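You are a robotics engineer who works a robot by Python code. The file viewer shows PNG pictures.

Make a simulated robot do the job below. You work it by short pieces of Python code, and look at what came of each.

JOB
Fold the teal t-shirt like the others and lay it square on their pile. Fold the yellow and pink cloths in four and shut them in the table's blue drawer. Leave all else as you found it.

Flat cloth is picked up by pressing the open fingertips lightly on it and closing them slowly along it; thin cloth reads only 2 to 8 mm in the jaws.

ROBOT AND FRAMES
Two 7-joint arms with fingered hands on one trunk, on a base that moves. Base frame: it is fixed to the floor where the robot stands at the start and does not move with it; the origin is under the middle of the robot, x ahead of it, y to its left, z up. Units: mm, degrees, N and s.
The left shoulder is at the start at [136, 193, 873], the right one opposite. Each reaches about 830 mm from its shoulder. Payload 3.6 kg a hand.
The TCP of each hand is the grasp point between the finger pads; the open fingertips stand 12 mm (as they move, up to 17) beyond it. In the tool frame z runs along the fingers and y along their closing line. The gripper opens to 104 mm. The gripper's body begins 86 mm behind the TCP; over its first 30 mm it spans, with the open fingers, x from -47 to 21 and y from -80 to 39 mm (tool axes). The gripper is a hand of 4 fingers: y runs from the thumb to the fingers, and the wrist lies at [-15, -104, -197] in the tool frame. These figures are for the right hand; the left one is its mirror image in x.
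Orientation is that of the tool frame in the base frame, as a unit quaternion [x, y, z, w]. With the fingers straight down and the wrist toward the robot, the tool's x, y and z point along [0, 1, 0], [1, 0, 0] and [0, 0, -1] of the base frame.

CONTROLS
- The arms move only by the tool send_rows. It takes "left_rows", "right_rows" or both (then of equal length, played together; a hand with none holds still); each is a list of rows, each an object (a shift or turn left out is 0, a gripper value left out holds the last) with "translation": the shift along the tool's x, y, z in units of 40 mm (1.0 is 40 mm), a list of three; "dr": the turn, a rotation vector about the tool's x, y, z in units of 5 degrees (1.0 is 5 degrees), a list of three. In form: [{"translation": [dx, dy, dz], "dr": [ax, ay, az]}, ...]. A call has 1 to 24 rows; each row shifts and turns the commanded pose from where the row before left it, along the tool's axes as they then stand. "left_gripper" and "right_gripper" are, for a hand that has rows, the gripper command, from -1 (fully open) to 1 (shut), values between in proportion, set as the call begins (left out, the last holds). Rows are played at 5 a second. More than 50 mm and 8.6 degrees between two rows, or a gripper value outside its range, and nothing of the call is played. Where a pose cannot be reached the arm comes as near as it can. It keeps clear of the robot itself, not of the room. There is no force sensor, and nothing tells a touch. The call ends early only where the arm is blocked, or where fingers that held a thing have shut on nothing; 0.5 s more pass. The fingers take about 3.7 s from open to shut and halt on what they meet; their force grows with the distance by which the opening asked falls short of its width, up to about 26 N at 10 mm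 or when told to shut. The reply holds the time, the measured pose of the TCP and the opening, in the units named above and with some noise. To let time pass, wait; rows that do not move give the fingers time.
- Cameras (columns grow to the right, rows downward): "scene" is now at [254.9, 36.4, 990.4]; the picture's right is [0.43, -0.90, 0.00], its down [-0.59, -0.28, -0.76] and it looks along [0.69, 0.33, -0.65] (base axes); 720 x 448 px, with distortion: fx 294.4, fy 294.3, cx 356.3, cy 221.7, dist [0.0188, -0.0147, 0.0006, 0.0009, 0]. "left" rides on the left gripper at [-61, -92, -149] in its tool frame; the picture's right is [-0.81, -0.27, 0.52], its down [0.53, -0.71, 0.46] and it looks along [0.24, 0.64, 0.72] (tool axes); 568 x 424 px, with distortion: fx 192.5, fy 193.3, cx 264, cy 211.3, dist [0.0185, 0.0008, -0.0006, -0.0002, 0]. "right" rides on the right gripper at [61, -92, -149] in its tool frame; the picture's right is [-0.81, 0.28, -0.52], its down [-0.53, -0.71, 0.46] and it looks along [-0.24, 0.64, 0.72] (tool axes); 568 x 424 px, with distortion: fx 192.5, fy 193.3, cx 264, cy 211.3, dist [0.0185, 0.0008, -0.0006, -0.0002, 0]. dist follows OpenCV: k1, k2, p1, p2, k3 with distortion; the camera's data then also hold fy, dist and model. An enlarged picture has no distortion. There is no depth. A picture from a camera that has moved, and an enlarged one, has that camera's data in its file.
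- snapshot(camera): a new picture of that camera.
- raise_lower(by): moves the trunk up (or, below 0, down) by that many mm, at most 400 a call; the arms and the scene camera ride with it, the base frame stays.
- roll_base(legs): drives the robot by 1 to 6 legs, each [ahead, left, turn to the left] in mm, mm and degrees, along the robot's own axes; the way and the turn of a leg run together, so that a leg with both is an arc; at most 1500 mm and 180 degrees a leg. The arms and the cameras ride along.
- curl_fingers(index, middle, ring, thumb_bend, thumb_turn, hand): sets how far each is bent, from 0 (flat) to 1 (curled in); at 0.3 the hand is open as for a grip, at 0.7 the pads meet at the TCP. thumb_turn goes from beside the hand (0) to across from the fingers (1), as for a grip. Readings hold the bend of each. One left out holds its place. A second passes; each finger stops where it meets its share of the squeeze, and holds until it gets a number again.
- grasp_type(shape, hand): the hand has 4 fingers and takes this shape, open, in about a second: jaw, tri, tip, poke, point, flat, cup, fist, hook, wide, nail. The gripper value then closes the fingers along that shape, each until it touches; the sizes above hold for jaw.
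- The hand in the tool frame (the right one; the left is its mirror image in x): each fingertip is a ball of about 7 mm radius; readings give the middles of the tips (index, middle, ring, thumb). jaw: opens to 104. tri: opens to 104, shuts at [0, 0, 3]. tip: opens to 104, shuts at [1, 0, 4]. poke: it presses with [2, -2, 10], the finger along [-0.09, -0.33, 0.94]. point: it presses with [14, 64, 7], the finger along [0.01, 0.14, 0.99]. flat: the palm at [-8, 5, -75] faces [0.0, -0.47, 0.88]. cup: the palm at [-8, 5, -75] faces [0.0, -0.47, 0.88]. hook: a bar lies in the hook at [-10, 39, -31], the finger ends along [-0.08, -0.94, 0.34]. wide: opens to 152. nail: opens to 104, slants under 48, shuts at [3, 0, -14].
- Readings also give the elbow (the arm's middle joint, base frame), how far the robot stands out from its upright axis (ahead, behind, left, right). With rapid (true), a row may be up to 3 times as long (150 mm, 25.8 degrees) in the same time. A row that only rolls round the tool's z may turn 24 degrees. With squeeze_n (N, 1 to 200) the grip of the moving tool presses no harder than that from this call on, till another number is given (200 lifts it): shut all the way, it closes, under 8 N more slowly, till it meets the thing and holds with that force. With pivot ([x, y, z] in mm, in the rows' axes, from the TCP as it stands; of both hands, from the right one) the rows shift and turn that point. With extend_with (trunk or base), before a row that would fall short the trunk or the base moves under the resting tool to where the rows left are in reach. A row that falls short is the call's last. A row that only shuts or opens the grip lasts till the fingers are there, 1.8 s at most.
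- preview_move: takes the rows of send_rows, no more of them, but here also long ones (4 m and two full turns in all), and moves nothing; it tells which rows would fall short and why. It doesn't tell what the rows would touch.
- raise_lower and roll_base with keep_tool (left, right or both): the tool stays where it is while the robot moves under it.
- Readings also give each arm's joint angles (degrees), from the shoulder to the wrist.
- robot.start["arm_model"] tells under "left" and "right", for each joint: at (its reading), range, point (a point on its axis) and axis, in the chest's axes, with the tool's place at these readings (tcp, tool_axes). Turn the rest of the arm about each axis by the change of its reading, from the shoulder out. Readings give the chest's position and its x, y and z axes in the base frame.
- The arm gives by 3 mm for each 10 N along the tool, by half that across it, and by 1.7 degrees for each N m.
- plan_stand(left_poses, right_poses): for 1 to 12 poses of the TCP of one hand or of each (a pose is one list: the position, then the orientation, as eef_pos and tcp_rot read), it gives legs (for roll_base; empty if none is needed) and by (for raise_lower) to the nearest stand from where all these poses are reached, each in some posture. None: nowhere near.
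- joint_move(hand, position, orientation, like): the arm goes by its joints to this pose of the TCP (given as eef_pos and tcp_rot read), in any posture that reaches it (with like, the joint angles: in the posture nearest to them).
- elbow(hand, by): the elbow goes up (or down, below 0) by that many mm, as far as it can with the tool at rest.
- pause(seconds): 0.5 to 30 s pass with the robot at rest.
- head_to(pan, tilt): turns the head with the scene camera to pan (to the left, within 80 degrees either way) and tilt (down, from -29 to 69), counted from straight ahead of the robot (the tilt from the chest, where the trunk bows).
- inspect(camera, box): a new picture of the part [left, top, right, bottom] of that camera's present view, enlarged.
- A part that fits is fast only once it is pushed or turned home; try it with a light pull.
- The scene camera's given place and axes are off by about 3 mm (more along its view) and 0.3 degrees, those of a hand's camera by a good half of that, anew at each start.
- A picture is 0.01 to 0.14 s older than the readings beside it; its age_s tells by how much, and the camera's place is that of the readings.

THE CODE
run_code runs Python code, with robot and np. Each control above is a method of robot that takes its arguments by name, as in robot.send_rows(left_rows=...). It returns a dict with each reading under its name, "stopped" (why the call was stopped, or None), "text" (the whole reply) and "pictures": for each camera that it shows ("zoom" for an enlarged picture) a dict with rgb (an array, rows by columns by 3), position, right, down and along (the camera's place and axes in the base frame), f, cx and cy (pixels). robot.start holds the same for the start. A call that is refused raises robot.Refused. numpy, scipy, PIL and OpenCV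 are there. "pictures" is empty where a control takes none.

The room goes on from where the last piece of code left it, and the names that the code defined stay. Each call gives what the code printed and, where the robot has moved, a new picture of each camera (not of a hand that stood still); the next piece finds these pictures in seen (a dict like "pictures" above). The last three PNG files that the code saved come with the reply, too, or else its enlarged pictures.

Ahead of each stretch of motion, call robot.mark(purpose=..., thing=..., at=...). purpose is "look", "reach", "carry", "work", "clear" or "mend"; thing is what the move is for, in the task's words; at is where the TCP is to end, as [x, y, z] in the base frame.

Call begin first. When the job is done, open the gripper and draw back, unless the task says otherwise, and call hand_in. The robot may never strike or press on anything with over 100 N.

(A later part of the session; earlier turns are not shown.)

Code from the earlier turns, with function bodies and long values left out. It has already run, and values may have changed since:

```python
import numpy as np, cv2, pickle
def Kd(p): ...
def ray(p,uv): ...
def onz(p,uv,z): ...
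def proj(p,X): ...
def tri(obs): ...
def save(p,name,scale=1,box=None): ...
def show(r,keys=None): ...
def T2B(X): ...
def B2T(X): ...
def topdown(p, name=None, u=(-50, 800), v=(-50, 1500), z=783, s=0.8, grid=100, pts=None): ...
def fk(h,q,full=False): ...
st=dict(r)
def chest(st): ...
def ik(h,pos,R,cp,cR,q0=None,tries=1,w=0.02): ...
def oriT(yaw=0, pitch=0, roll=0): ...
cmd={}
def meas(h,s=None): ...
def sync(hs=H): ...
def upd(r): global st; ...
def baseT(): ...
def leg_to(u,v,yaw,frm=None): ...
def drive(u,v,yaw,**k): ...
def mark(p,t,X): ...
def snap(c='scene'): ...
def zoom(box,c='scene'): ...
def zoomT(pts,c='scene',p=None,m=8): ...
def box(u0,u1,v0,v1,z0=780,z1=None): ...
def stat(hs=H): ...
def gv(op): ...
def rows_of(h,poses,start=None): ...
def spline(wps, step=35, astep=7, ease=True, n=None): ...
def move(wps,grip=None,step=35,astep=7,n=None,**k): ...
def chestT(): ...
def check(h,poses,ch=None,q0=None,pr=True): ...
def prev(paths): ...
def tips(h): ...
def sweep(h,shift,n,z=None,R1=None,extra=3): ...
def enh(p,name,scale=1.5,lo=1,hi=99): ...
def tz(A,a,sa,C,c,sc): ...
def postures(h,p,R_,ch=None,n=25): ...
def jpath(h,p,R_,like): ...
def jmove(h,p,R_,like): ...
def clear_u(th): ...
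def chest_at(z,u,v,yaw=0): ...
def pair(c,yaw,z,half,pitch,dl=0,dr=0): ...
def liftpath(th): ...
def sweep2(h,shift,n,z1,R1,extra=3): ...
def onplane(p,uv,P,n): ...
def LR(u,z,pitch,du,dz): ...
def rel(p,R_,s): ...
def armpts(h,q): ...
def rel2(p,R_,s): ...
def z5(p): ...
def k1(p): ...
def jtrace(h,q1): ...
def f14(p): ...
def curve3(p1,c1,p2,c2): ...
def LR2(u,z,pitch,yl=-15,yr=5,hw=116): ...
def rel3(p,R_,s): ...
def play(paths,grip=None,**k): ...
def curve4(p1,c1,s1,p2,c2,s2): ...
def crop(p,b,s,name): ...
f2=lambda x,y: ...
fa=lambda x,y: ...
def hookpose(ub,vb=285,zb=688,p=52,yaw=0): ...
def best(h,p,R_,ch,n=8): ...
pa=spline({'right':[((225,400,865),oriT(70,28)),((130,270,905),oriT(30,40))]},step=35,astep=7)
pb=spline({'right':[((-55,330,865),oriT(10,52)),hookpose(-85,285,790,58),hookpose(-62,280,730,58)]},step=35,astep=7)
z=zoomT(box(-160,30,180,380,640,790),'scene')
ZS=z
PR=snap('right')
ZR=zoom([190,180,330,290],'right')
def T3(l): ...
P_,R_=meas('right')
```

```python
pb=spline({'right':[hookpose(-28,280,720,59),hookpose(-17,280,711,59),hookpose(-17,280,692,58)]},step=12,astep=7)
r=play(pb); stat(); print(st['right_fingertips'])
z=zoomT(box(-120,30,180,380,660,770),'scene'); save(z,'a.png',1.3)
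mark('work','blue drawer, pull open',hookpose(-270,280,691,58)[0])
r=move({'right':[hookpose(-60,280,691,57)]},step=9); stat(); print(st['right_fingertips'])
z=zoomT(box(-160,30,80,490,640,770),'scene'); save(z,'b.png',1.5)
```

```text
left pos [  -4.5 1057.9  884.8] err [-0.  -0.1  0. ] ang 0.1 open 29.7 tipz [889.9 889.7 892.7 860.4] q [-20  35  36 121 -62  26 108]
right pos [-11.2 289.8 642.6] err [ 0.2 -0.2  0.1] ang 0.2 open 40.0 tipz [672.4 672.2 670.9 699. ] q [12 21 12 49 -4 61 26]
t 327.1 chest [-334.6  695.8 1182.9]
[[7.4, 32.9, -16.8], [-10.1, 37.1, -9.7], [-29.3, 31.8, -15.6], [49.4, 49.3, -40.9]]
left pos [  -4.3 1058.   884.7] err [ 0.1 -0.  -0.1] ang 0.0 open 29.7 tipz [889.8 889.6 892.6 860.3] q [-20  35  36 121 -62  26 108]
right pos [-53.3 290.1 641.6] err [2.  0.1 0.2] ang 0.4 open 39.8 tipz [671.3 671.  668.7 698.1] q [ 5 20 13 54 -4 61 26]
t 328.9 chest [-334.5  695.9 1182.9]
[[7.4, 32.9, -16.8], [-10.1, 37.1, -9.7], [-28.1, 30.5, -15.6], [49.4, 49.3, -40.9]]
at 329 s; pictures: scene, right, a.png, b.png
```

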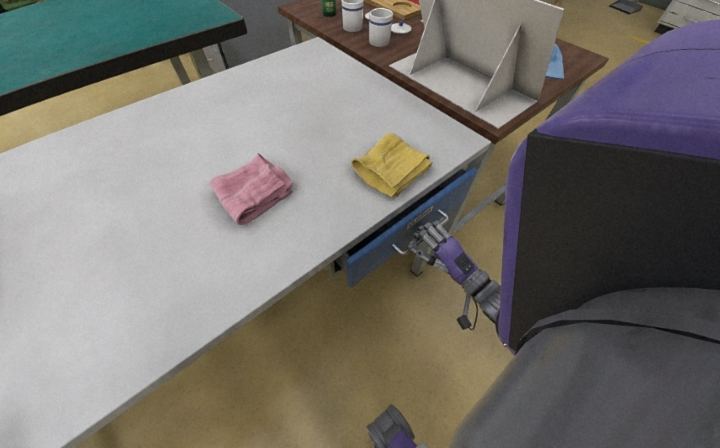

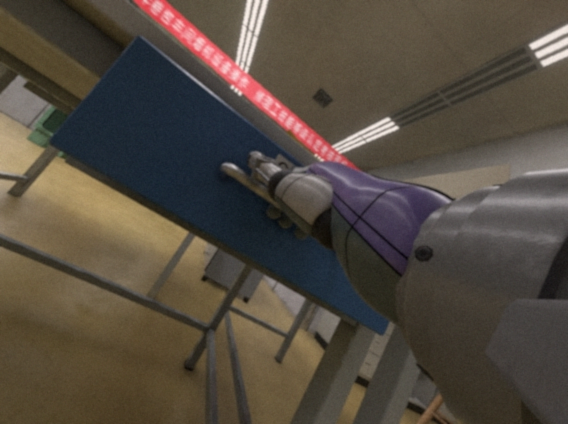

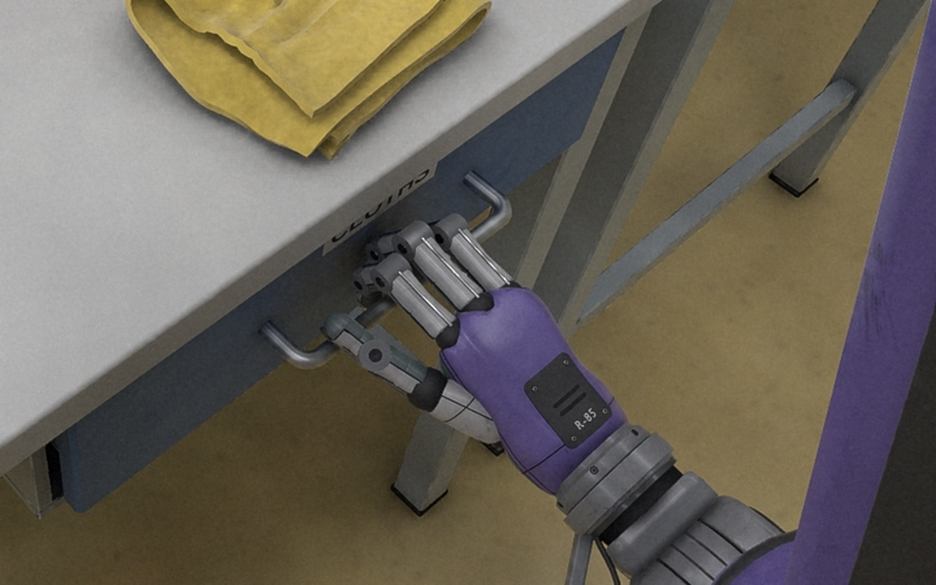

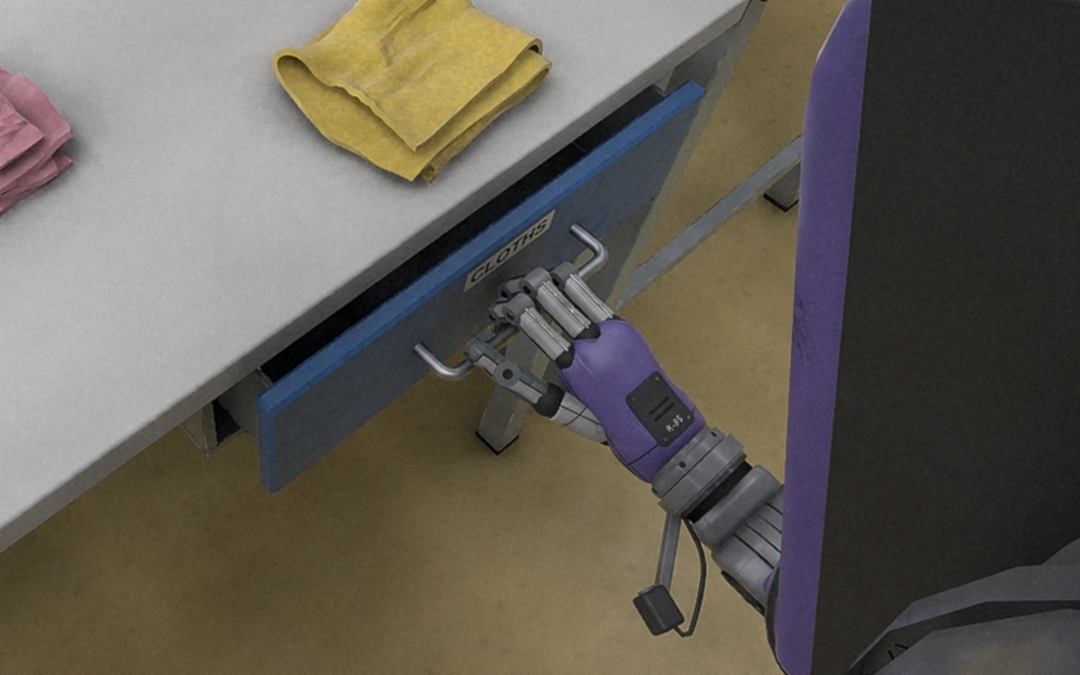

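```python
r=move({'right':[hookpose(-235,280,691,55)]},step=20); stat(); print(st['right_fingertips'])
z=zoomT(box(-250,30,70,490,630,770),'scene'); save(z,'b.png',1.7)
```

```text
left pos [  -4.3 1057.9  884.7] err [ 0.2 -0.2 -0.1] ang 0.2 open 29.7 tipz [889.8 889.5 892.6 860.4] q [-20  35  36 121 -62  26 108]
right pos [-229.8  290.   641.4] err [2.1 0.  0.1] ang 0.2 open 40.0 tipz [671.  670.3 668.3 698.2] q [-12  18  17  50  -1  79  25]
t 331.6 chest [-334.4  695.8 1182.9]
[[7.4, 32.9, -16.8], [-10.1, 37.1, -9.7], [-28.1, 30.5, -15.6], [49.4, 49.3, -40.9]]
at 332 s; pictures: scene, right, b.png
```

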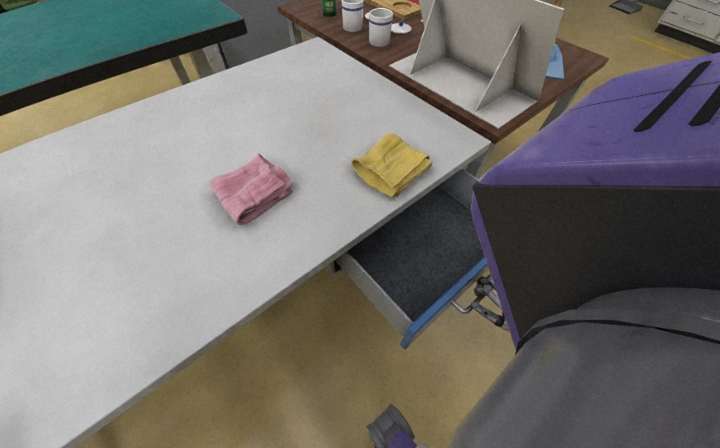

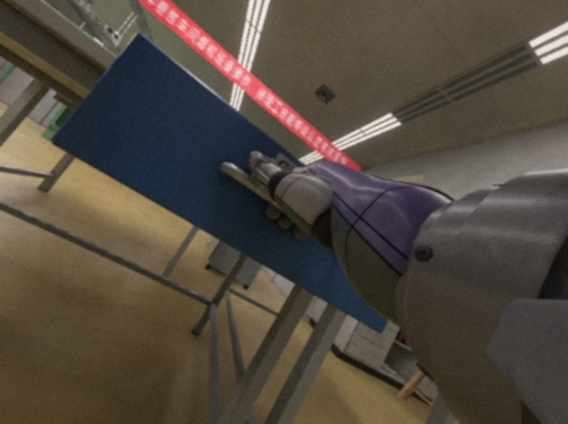

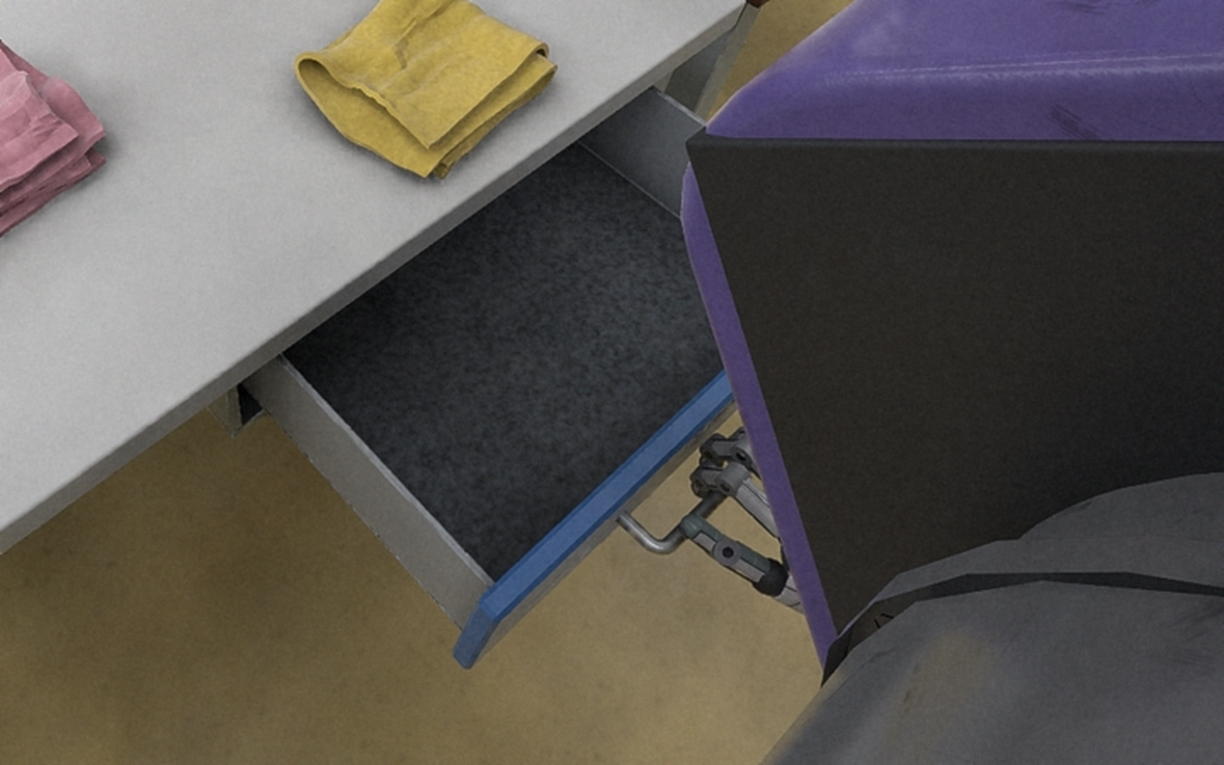

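```python
for ub in (-255,-272,-288):
    r=move({'right':[hookpose(ub,280,691,55)]},step=10)
    e=meas('right')[0]-cmd['right'][0]; print(ub,np.round(e,1),st['right_fingertips'])
    if e[0]>4 or st['right_fingertips'][0][2]>-13: break
stat()
ZD=zoomT(box(-290,30,70,490,630,770),'scene'); save(ZD,'b.png',1.7)
```

```text
-255 [ 2.   0.4 -0.1] [[8.2, 33.1, -16.4], [-10.1, 37.1, -9.7], [-28.1, 30.5, -15.6], [49.4, 49.3, -40.9]]
-272 [ 1.7  0.2 -0.2] [[8.2, 33.1, -16.4], [-10.1, 37.1, -9.7], [-27.3, 30.8, -15.0], [49.4, 49.3, -40.9]]
-288 [ 1.9  0.3 -0.1] [[8.2, 33.1, -16.4], [-10.1, 37.1, -9.7], [-28.4, 30.7, -15.6], [49.4, 49.3, -40.9]]
left pos [  -4.3 1057.9  884.7] err [ 0.2 -0.2 -0.1] ang 0.2 open 29.7 tipz [889.8 889.5 892.6 860.4] q [-20  35  36 121 -62  26 108]
right pos [-283.1  290.3  641.2] err [ 1.9  0.3 -0.1] ang 0.5 open 40.0 tipz [670.7 670.1 668.3 698. ] q [-13  19  17  40  -1  89  25]
t 334.0 chest [-334.4  695.8 1182.9]
at 334 s; pictures: scene, right, b.png
```

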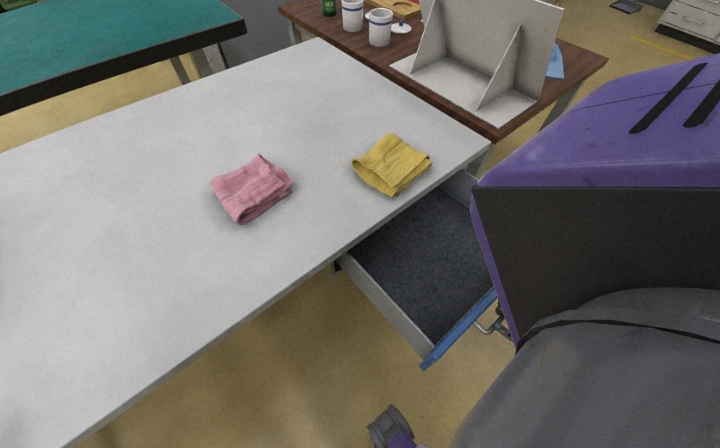

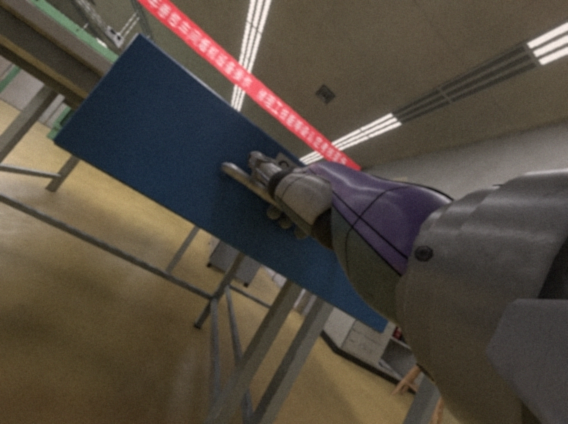

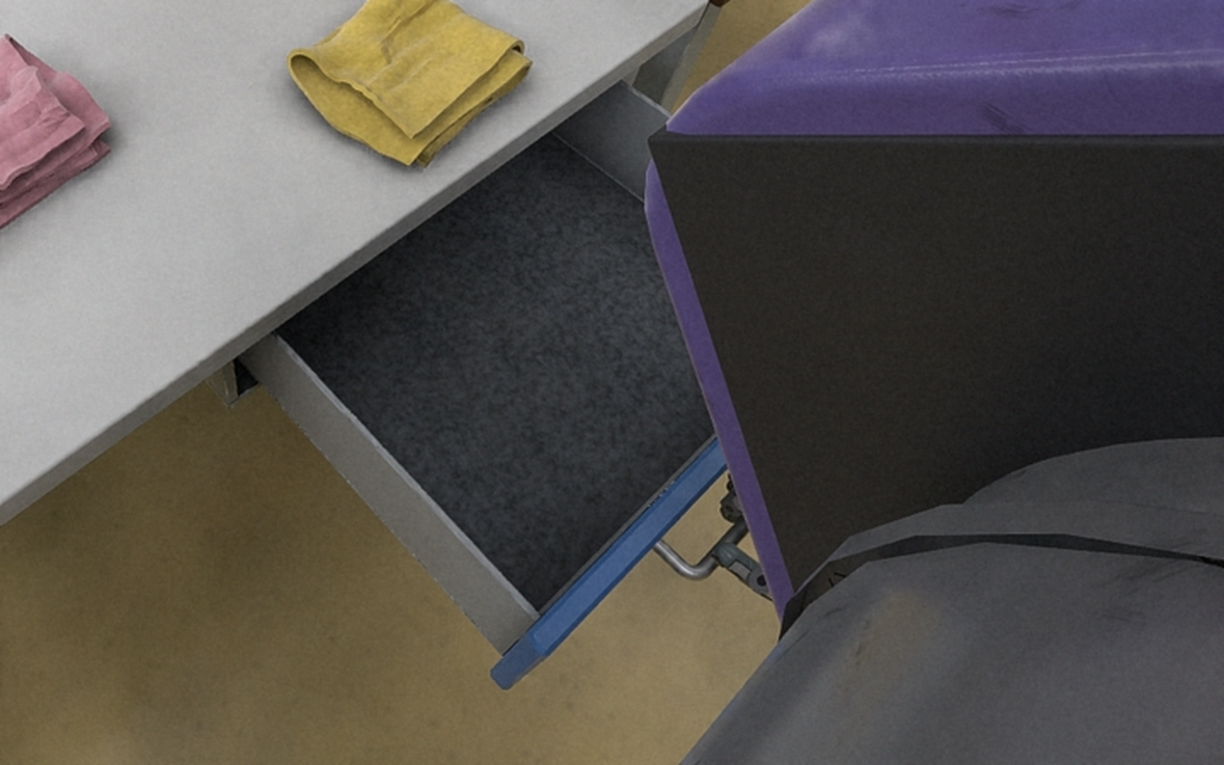

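```python
fd=lambda x,y:(x/1.7,y/1.7)
for nm,uv in (('Ltop far',(277,334)),('Ltop near',(538,614)),('Rtop',(628,84)),('Rtop2',(668,114)),('Rbot',(556,136)),('Rbot2',(642,203)),('front top inner',(640,520)),('Lbot',(505,655))):
    print(nm,[np.round(B2T(onz(ZD,fd(*uv),z_))).astype(int)[:2].tolist() for z_ in (632,640,648,725,735,746)])
pa=spline({'right':[hookpose(-285,280,722,55),hookpose(-290,280,800,52),((-250,270,850),oriT(-8,42))]},step=30,astep=7)
es,Q=check('right',pa['right'])
sv=cmd['right']; cmd['right']=pa['right'][-1]
pb=spline({'right':[((-60,225,885),oriT(-45,18)),((80,200,865),oriT(-82,-4)),((105,198,835),oriT(-88,-9))]},step=35,astep=7)
cmd['right']=sv
es,Q2=check('right',pb['right'],None,Q[-1])
c,cr=chestT()
for q_,p_ in list(zip(Q2,pb['right']))[::3]+[(Q2[-1],pb['right'][-1])]: print(np.round(p_[0]),np.round(armpts('right',q_)).ravel(),np.round(q_))
print(len(pa['right']),len(pb['right']))
```

```text
Ltop far [[51, 434], [47, 437], [43, 439], [9, 465], [5, 468], [0, 472]]
Ltop near [[-235, 435], [-235, 438], [-235, 440], [-235, 466], [-235, 469], [-235, 473]]
Rtop [[45, -20], [41, -12], [38, -4], [4, 76], [0, 86], [-5, 97]]
Rtop2 [[-7, -17], [-10, -9], [-12, -1], [-40, 78], [-43, 88], [-47, 100]]
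Rbot [[45, 89], [42, 96], [39, 103], [5, 170], [1, 178], [-4, 188]]
Rbot2 [[-59, 92], [-61, 99], [-64, 106], [-85, 172], [-87, 180], [-90, 190]]
front top inner [[-240, 329], [-240, 333], [-240, 337], [-239, 375], [-239, 380], [-239, 385]]
Lbot [[-238, 472], [-238, 474], [-238, 476], [-238, 497], [-238, 500], [-238, 503]]
right err [0 0 0 0 0 0 0 0 0] q end [-59  13  37 118  11  38  32]
right err [0 0 0 0 3 5 0 0 0 0 0 0 0 0 0 0] q end [  53   31    9   84   -3 -106   66]
[-233.  266.  855.] [-615.  419. 1128. -439.  289.  938.] [-58.  12.  38. 122.  13.  30.  32.]
[-145.  244.  876.] [-589.  408. 1051. -321.  313.  996.] [-42.  14.  46. 140.  16. -20.  37.]
[-67. 226. 885.] [-472.  347.  951. -196.  327. 1037.] [-12.  27.  39. 142.   8. -69.  44.]
[ -0. 213. 882.] [-342.  313.  926.  -85.  319. 1060.] [ 16.  35.  24. 128.   4. -96.  53.]
[ 60. 202. 871.] [-235.  320.  933.   19.  297. 1069.] [  40.   35.   13.  106.   -0. -108.   59.]
[105. 198. 835.] [-176.  339.  947.   87.  270. 1046.] [  53.   31.    9.   84.   -3. -106.   66.]
[105. 198. 835.] [-176.  339.  947.   87.  270. 1046.] [  53.   31.    9.   84.   -3. -106.   66.]
9 16
at 334 s; pictures: none, as the robot has not moved
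```

```python
mark('clear','blue drawer handle',(-250,230,840))
pa=spline({'right':[hookpose(-285,280,722,55),hookpose(-290,270,800,52),((-250,230,840),oriT(-10,44))]},step=30,astep=7)
r=play(pa)
upd(robot.grasp_type(shape='jaw',hand='right')); sync(['right'])
stat()
pb=spline({'right':[((-70,185,872),oriT(-38,30)),((70,192,870),oriT(-76,4)),((105,198,835),oriT(-88,-9))]},step=35,astep=7)
check('right',pb['right'])
ext=[(np.array([105,198,794.]),oriT(-88,-9)),(np.array([105,220,792.]),oriT(-88,-14))]
prev({'right':pb['right']+ext})
p=snap('scene')
topdown(p,'t.png',u=(-30,230),v=(130,400),z=792,s=3,grid=50)
```

```text
left pos [  -4.5 1057.9  884.8] err [-0.  -0.1  0. ] ang 0.1 open 29.7 tipz [889.9 889.7 892.7 860.4] q [-20  35  36 121 -62  26 108]
right pos [-249.9  230.1  840.4] err [0. 0. 0.] ang 0.0 open 97.0 tipz [871.3 871.  874.1 794.3] q [-54  15  39 110  12  41  35]
t 337.2 chest [-334.8  695.9 1183.2]
right err [0 0 0 0 0 0 0 0 0 0 0 0 0 0 0 0] q end [  55   25   16   84  -12 -105   59]
every row is in reach
right fingertips at the last pose, as now bent (base frame): [[788.0, 102.0, 774.0], [773.0, 95.0, 772.0], [758.0, 89.0, 775.0], [754.0, 206.0, 801.0]]
at 337 s; pictures: scene, right, t.png
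```

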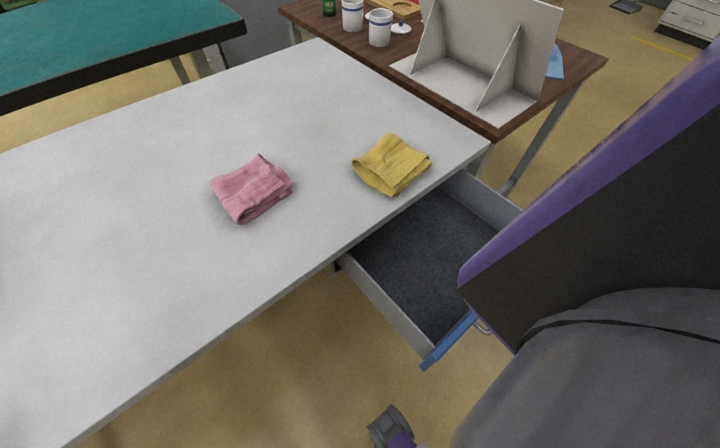

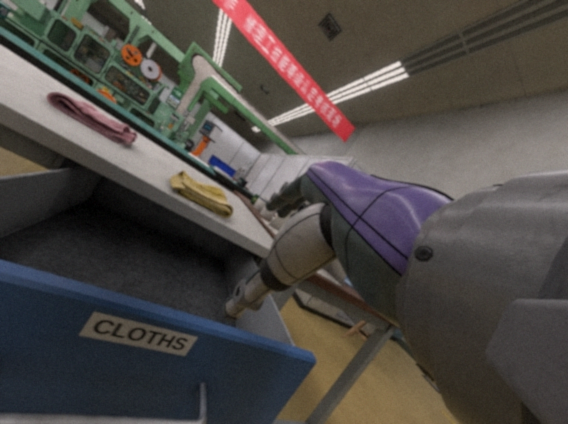

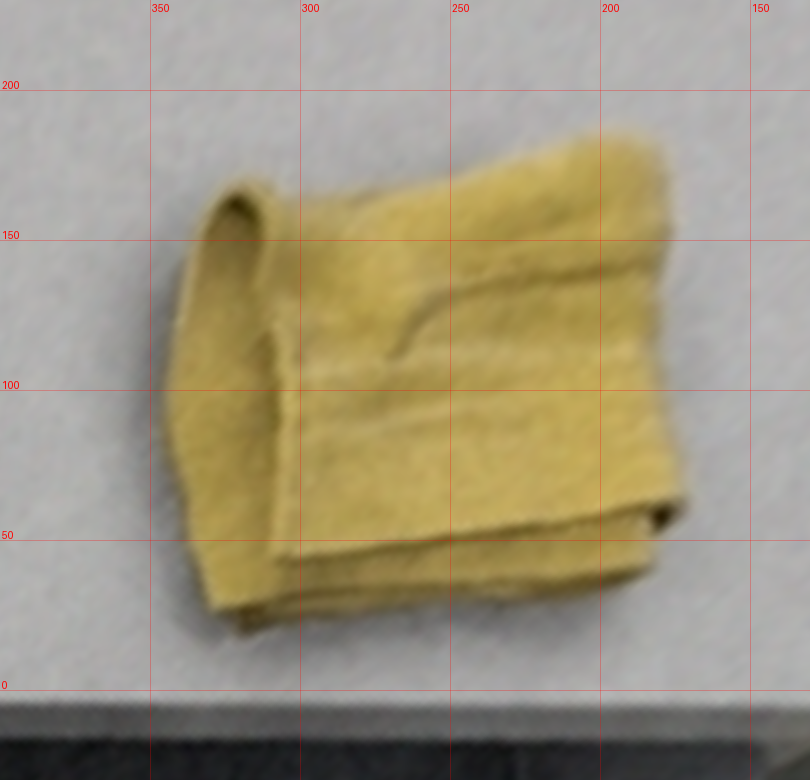

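```python
mark('reach','yellow cloth',(105,202,793))
pb=spline({'right':[((-70,185,872),oriT(-38,30)),((70,194,865),oriT(-76,4)),((105,202,828),oriT(-88,-9))]},step=35,astep=7)
r=play(pb,grip={'right':gv(58)}); stat()
z=zoomT(box(10,190,130,350,775,850),'scene'); save(z,'a.png',1.3)
save(snap('right'),'b.png',2)
```

```text
left pos [  -4.6 1058.   884.8] err [-0.1 -0.1  0. ] ang 0.1 open 29.7 tipz [889.9 889.7 892.7 860.4] q [-20  35  36 121 -62  26 108]
right pos [104.7 201.6 826.6] err [-0.3 -0.4 -1.4] ang 0.4 open 58.1 tipz [809.5 809.6 813.7 822.7] q [  55   23   18   84  -14 -104   58]
t 341.0 chest [-334.7  695.9 1182.8]
at 341 s; pictures: scene, right, a.png, b.png
```

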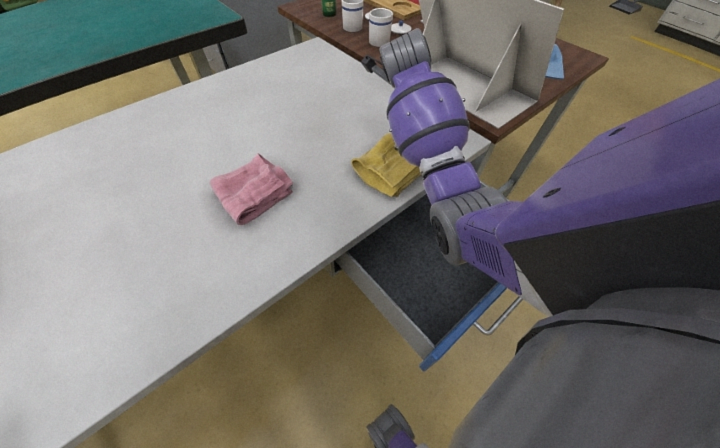

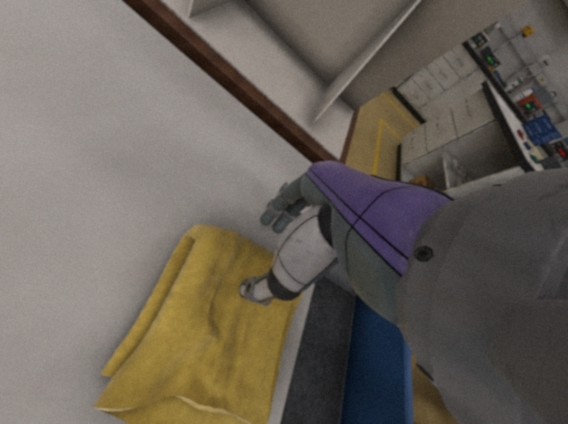

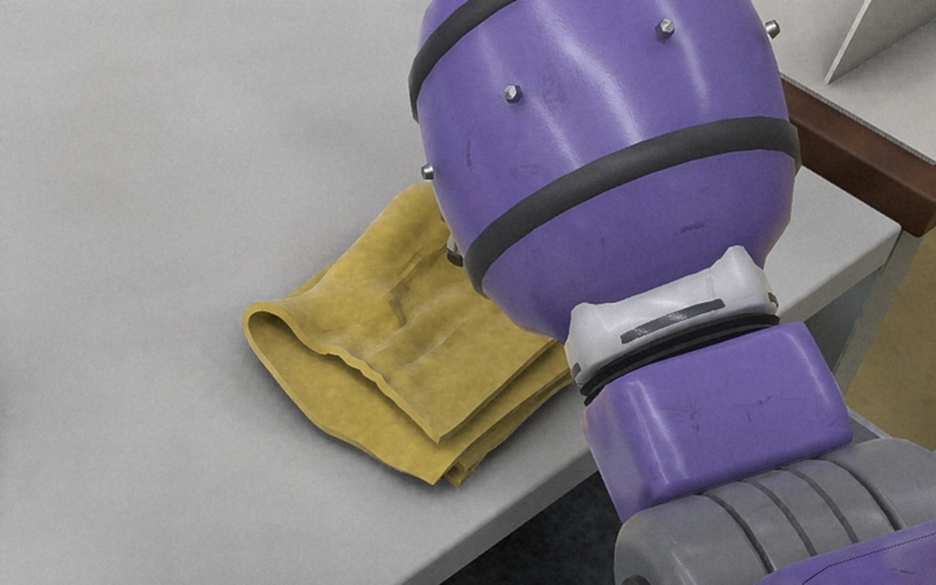

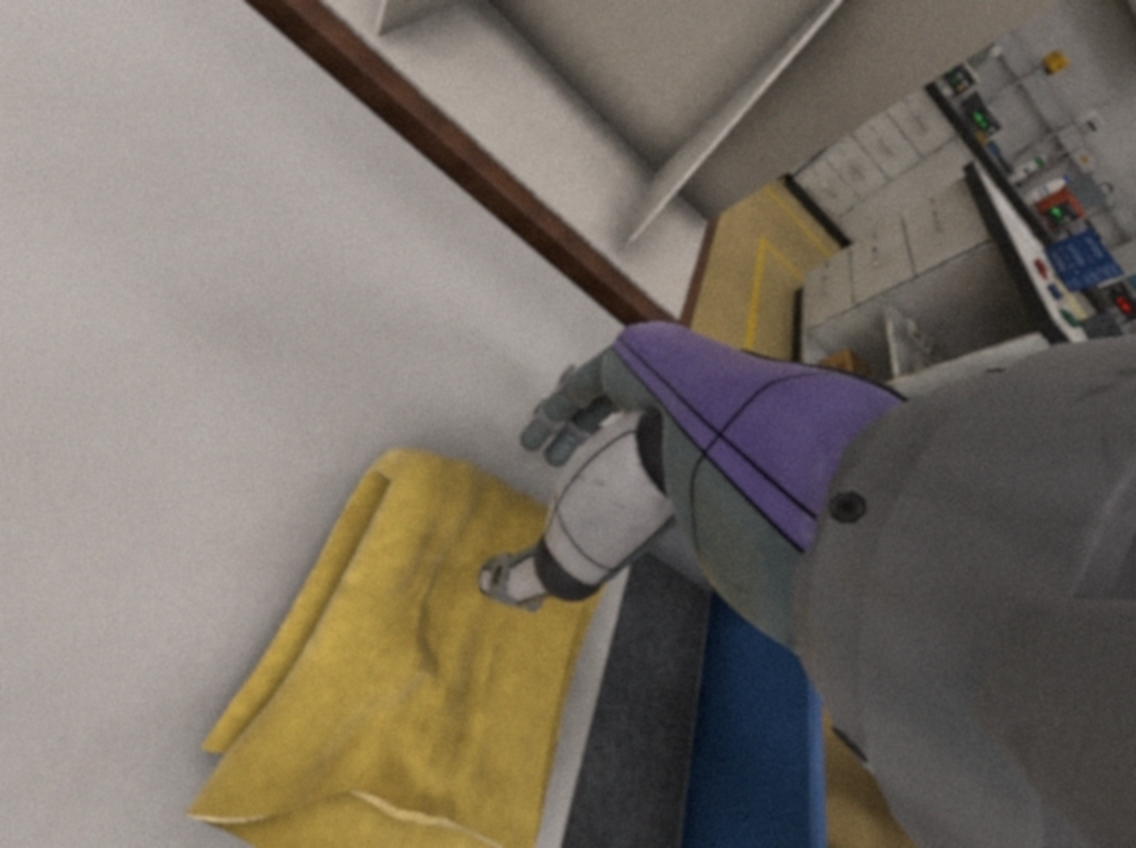

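```python
r=move({'right':[((110,203,795.5),oriT(-88,-9))]},step=12); stat()
z=zoom([170,150,370,340],'right'); save(z,'a.png',1.6)
z=zoomT(box(10,190,130,350,775,850),'left'); save(z,'b.png',1.3)
```

```text
left pos [  -5.  1058.3  884.8] err [-0.5  0.3  0. ] ang 0.0 open 29.7 tipz [889.9 889.7 892.7 860.4] q [-20  35  36 121 -62  26 108]
right pos [109.2 201.7 797.3] err [-0.8 -1.3  1.8] ang 0.1 open 58.0 tipz [780.4 780.5 784.6 792.5] q [ 54  22  18  80 -15 -99  60]
t 342.4 chest [-335.4  696.4 1182.9]
at 342 s; pictures: scene, right, a.png, b.png
```

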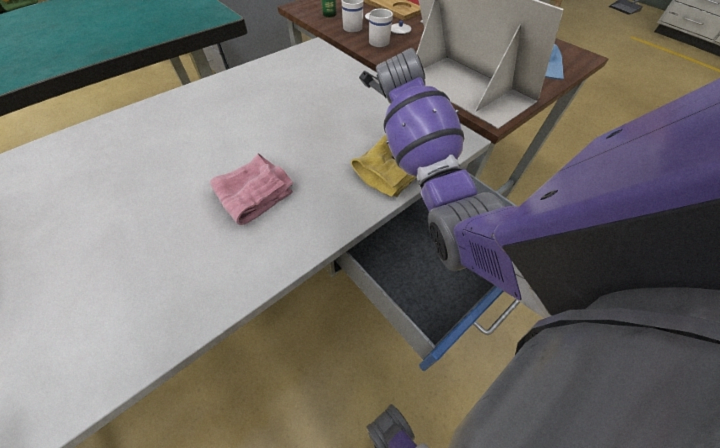

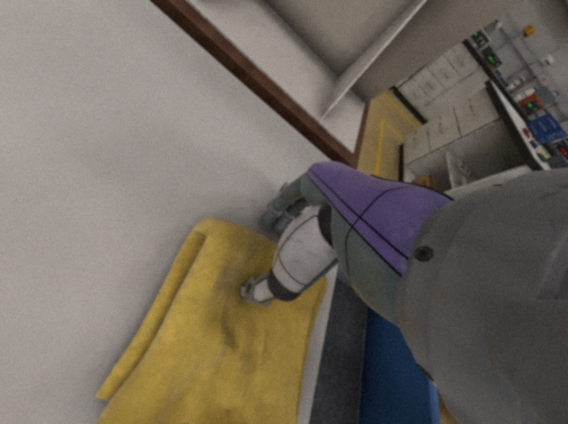

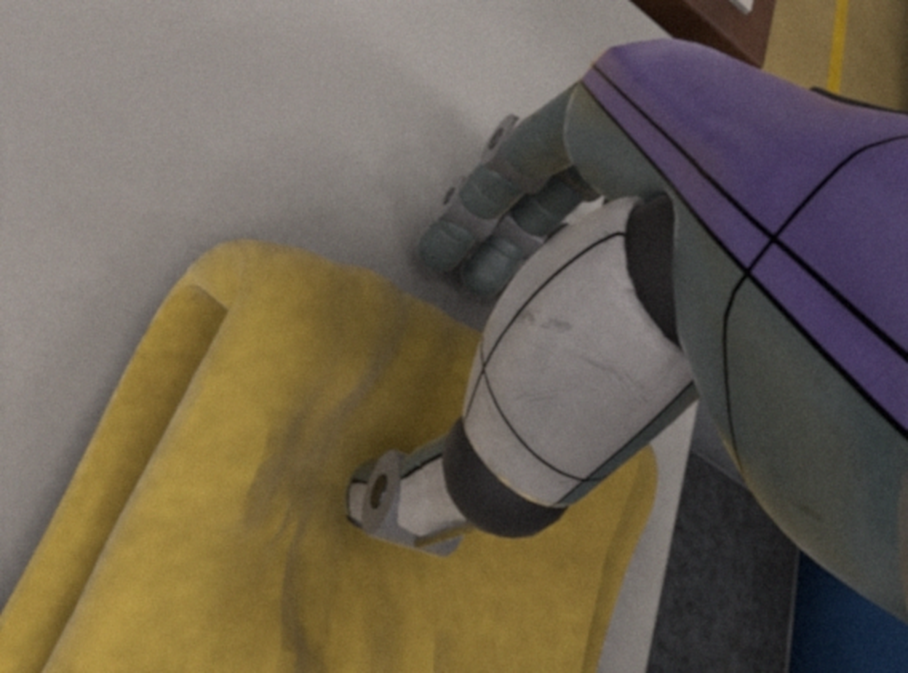

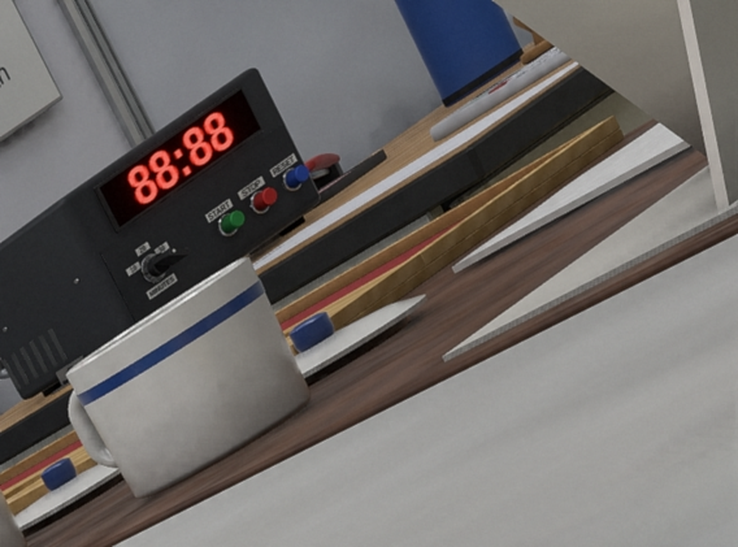

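```python
r=play({'right':sweep2('right',-22,8,792.5,oriT(-88,-12))},grip={'right':1},squeeze_n=24); stat(); print(st['right_fingertips'])
z=zoom([170,150,370,340],'right'); save(z,'a.png',1.4)
mark('carry','yellow cloth',(-70,190,650))
r=move({'right':[((109,228,830),oriT(-86,-8))]},step=10); stat()
z=zoom([100,150,370,424],'right'); save(z,'b.png',1.5)
z=zoomT(box(10,190,130,350,775,850),'scene'); save(z,'c.png',1.3)
```

```text
left pos [  -4.8 1058.1  884.9] err [-0.4  0.1  0.1] ang 0.0 open 29.7 tipz [890.  889.8 892.8 860.5] q [-20  35  36 121 -62  26 108]
right pos [109.1 223.1 794.9] err [-0.1 -1.9  2.4] ang 0.4 open 7.9 tipz [781.2 781.3 786.5 789.8] q [  54   21   17   81  -13 -102   61]
t 345.1 chest [-335.   696.1 1182.2]
[[6.5, 7.7, 5.2], [-11.0, 4.0, 5.9], [-26.7, 0.3, 1.4], [-1.2, -29.9, 4.5]]
left pos [  -4.4 1058.   884.9] err [0.  0.  0.1] ang 0.1 open 29.7 tipz [890.  889.8 892.8 860.5] q [-20  35  36 121 -62  26 108]
right pos [108.8 227.  828.8] err [-0.2 -1.  -1.2] ang 0.4 open 0.0 tipz [819.  817.7 820.5 822.3] q [  54   21   15   88  -15 -106   59]
t 346.8 chest [-334.5  695.9 1182.2]
at 347 s; pictures: scene, right, a.png, b.png, c.png
```

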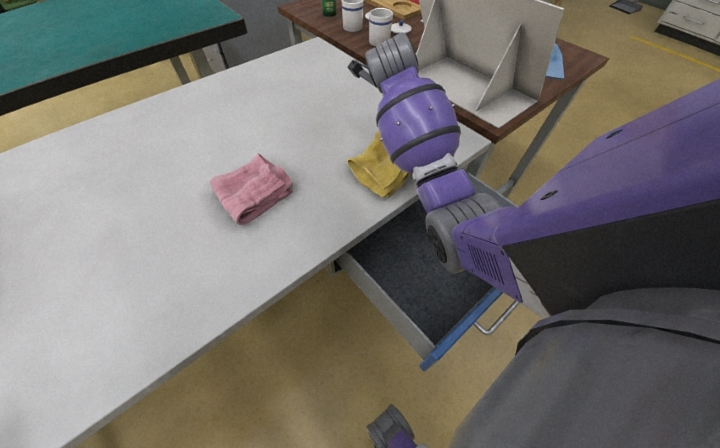

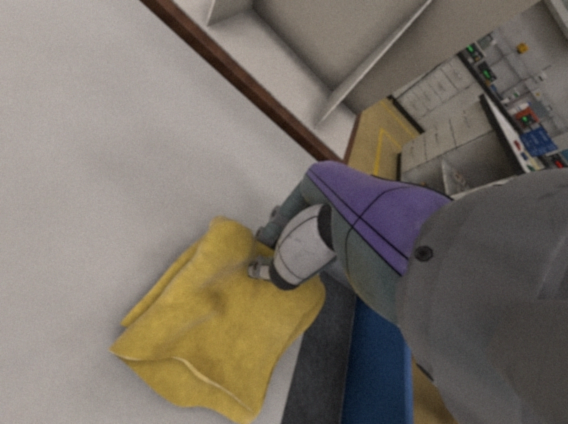

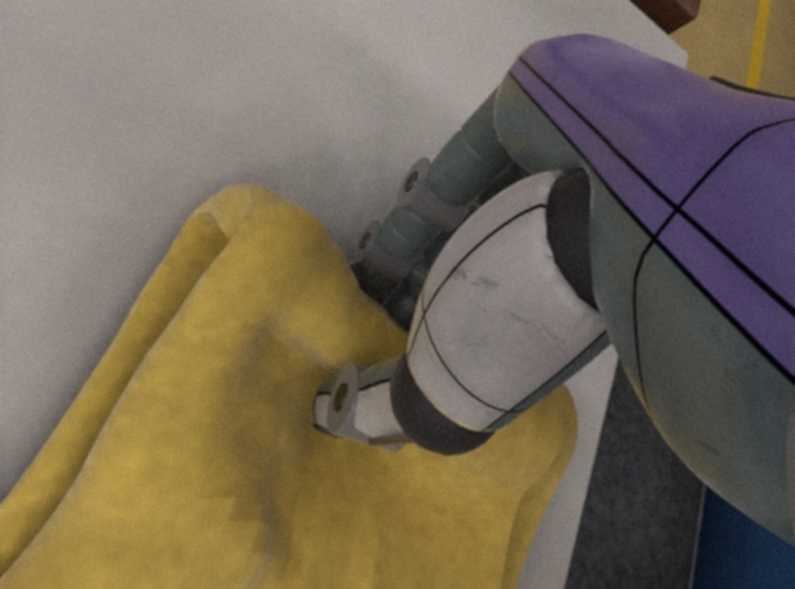

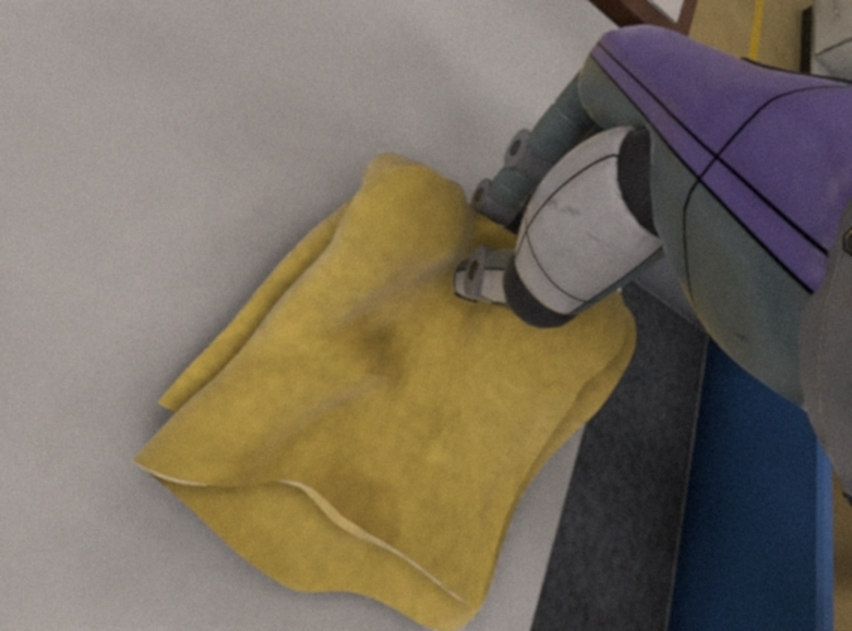

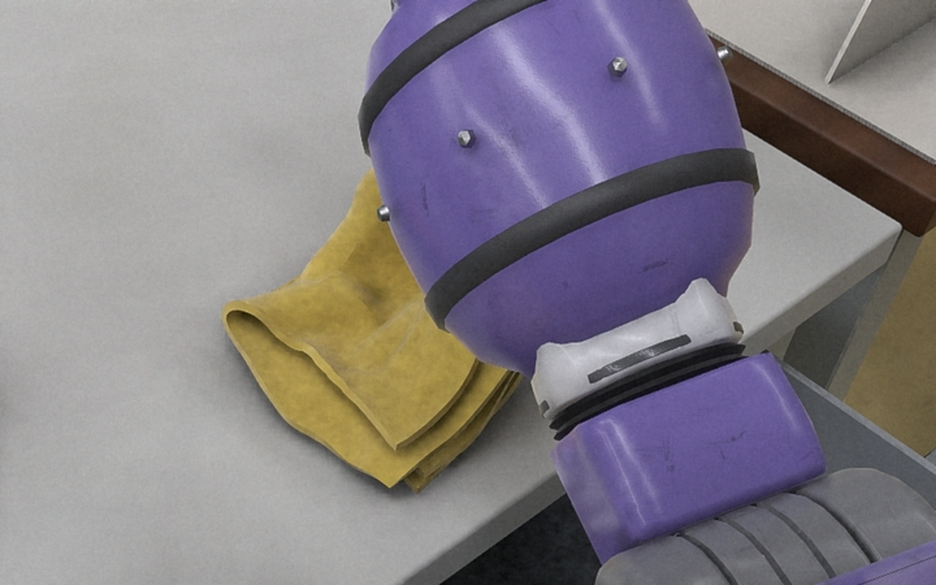

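```python
print(st['right_fingertips'])
pa=spline({'right':[((108,255,880),oriT(-80,6)),((90,262,930),oriT(-62,20))]},step=20,astep=5)
es,Q=check('right',pa['right'])
r=play(pa); stat(); print(st['right_fingertips'])
z=zoom([100,150,370,424],'right'); save(z,'b.png',1.5)
z=zoomT(box(0,190,170,370,775,950),'scene'); save(z,'c.png',1.3)
```

```text
[[6.1, -0.4, 2.9], [-12.1, 1.0, 4.0], [-26.7, 0.3, 1.4], [-1.7, -19.2, 2.2]]
right err [0 0 0 0 0 0 0 0 0 0] q end [  40   28    3  121  -21 -103   50]
left pos [  -4.4 1058.   884.8] err [0. 0. 0.] ang 0.0 open 29.7 tipz [889.9 889.7 892.7 860.4] q [-20  35  36 121 -62  26 108]
right pos [ 90.8 261.5 929.3] err [ 0.8 -0.5 -0.7] ang 0.4 open 0.0 tipz [919.5 918.7 921.2 913.2] q [  40   28    3  121  -21 -103   50]
t 349.3 chest [-334.5  695.9 1182.5]
[[7.1, 2.5, 3.9], [-13.5, 0.7, 4.1], [-26.7, 0.3, 1.4], [-0.1, -17.4, 3.4]]
at 350 s; pictures: scene, right, b.png, c.png
```

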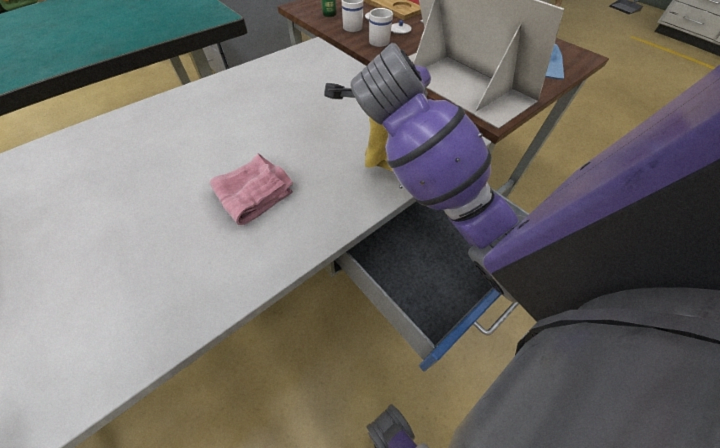

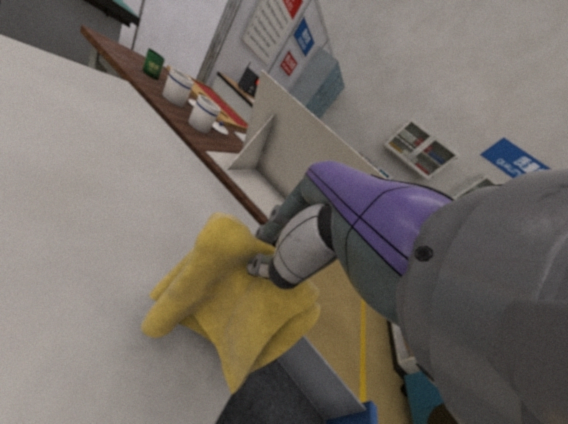

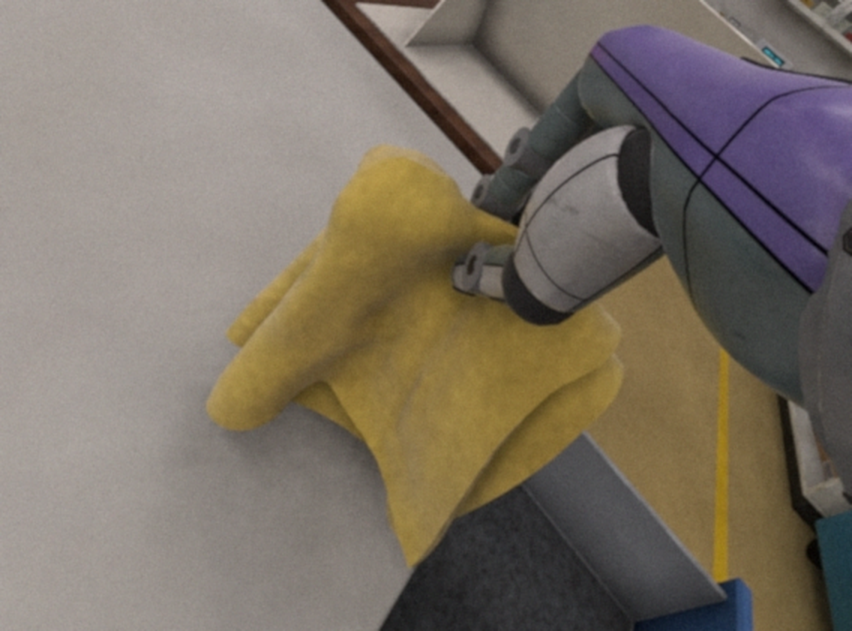

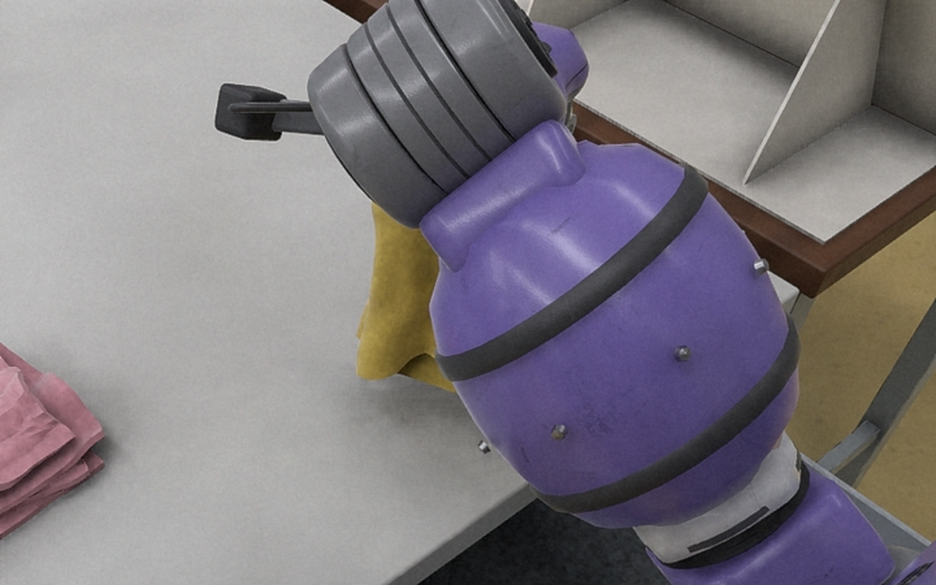

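```python
pa=spline({'right':[((-25,205,925),oriT(-32,30)),((-125,190,870),oriT(-6,27)),((-165,192,795),oriT(0,18))]},step=24,astep=5)
es,Q=check('right',pa['right']); print(len(es))
c,cr=chestT()
for q_,p_ in list(zip(Q,pa['right']))[::4]: print(np.round(p_[0]),np.round(armpts('right',q_)).ravel(),np.round(q_))
check('right',[(np.array([-120,192,700.]),oriT(0,8)),(np.array([-80,192,650.]),oriT(0,-5)),(np.array([-40,192,650.]),oriT(0,-5))],None,Q[-1])
prev(pa)
```

```text
right err [0 0 0 0 0 0 0 0 0 0 0 0 0 0 0 0 0] q end [-63  47  44 109   9  15  52]
17
[ 81. 256. 930.] [-250.  347.  910.  -18.  392. 1077.] [  36.   30.    6.  124.  -18. -100.   49.]
[ 11. 217. 928.] [-394.  330.  924. -137.  325. 1056.] [  5.  31.  32. 136.   4. -71.  40.]
[-63. 197. 914.] [-521.  326. 1015. -241.  256. 1036.] [-28.  30.  53. 133.  35. -34.  24.]
[-132.  190.  863.] [-532.  276. 1162. -312.  191.  995.] [-64.  42.  53. 118.  18.  10.  48.]
[-165.  192.  795.] [-514.  260. 1154. -325.  177.  950.] [-63.  47.  44. 109.   9.  15.  52.]
right err [0 0 0] q end [ 48  80 -77  81  36  -1  52]
every row is in reach
right fingertips at the last pose, as now bent (base frame): [[515.0, 57.0, 792.0], [520.0, 38.0, 790.0], [522.0, 24.0, 794.0], [499.0, 45.0, 786.0]]
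at 351 s; pictures: scene
```

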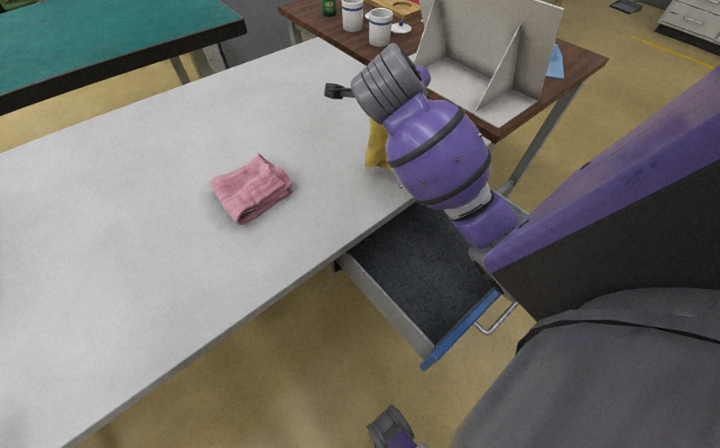

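```python
r=play(pa); stat(); print(st['right_fingertips'])
z=zoom([60,150,400,424],'right'); save(z,'b.png',1.6)
z=zoomT(box(-240,0,90,330,635,800),'scene'); save(z,'c.png',1.3)
```

```text
left pos [  -4.5 1058.1  885.3] err [-0.1  0.   0.5] ang 0.1 open 29.7 tipz [890.4 890.2 893.2 860.9] q [-20  35  36 121 -62  26 108]
right pos [-165.4  192.6  794.6] err [-0.4  0.6 -0.4] ang 0.3 open 0.0 tipz [784.7 783.8 786.9 779.3] q [-65  49  44 109  21  15  42]
t 354.7 chest [-334.9  695.9 1183.4]
[[7.1, 2.5, 3.9], [-12.1, -0.6, 3.8], [-27.2, -0.7, 0.5], [3.7, -16.3, 3.4]]
at 355 s; pictures: scene, right, b.png, c.png
```

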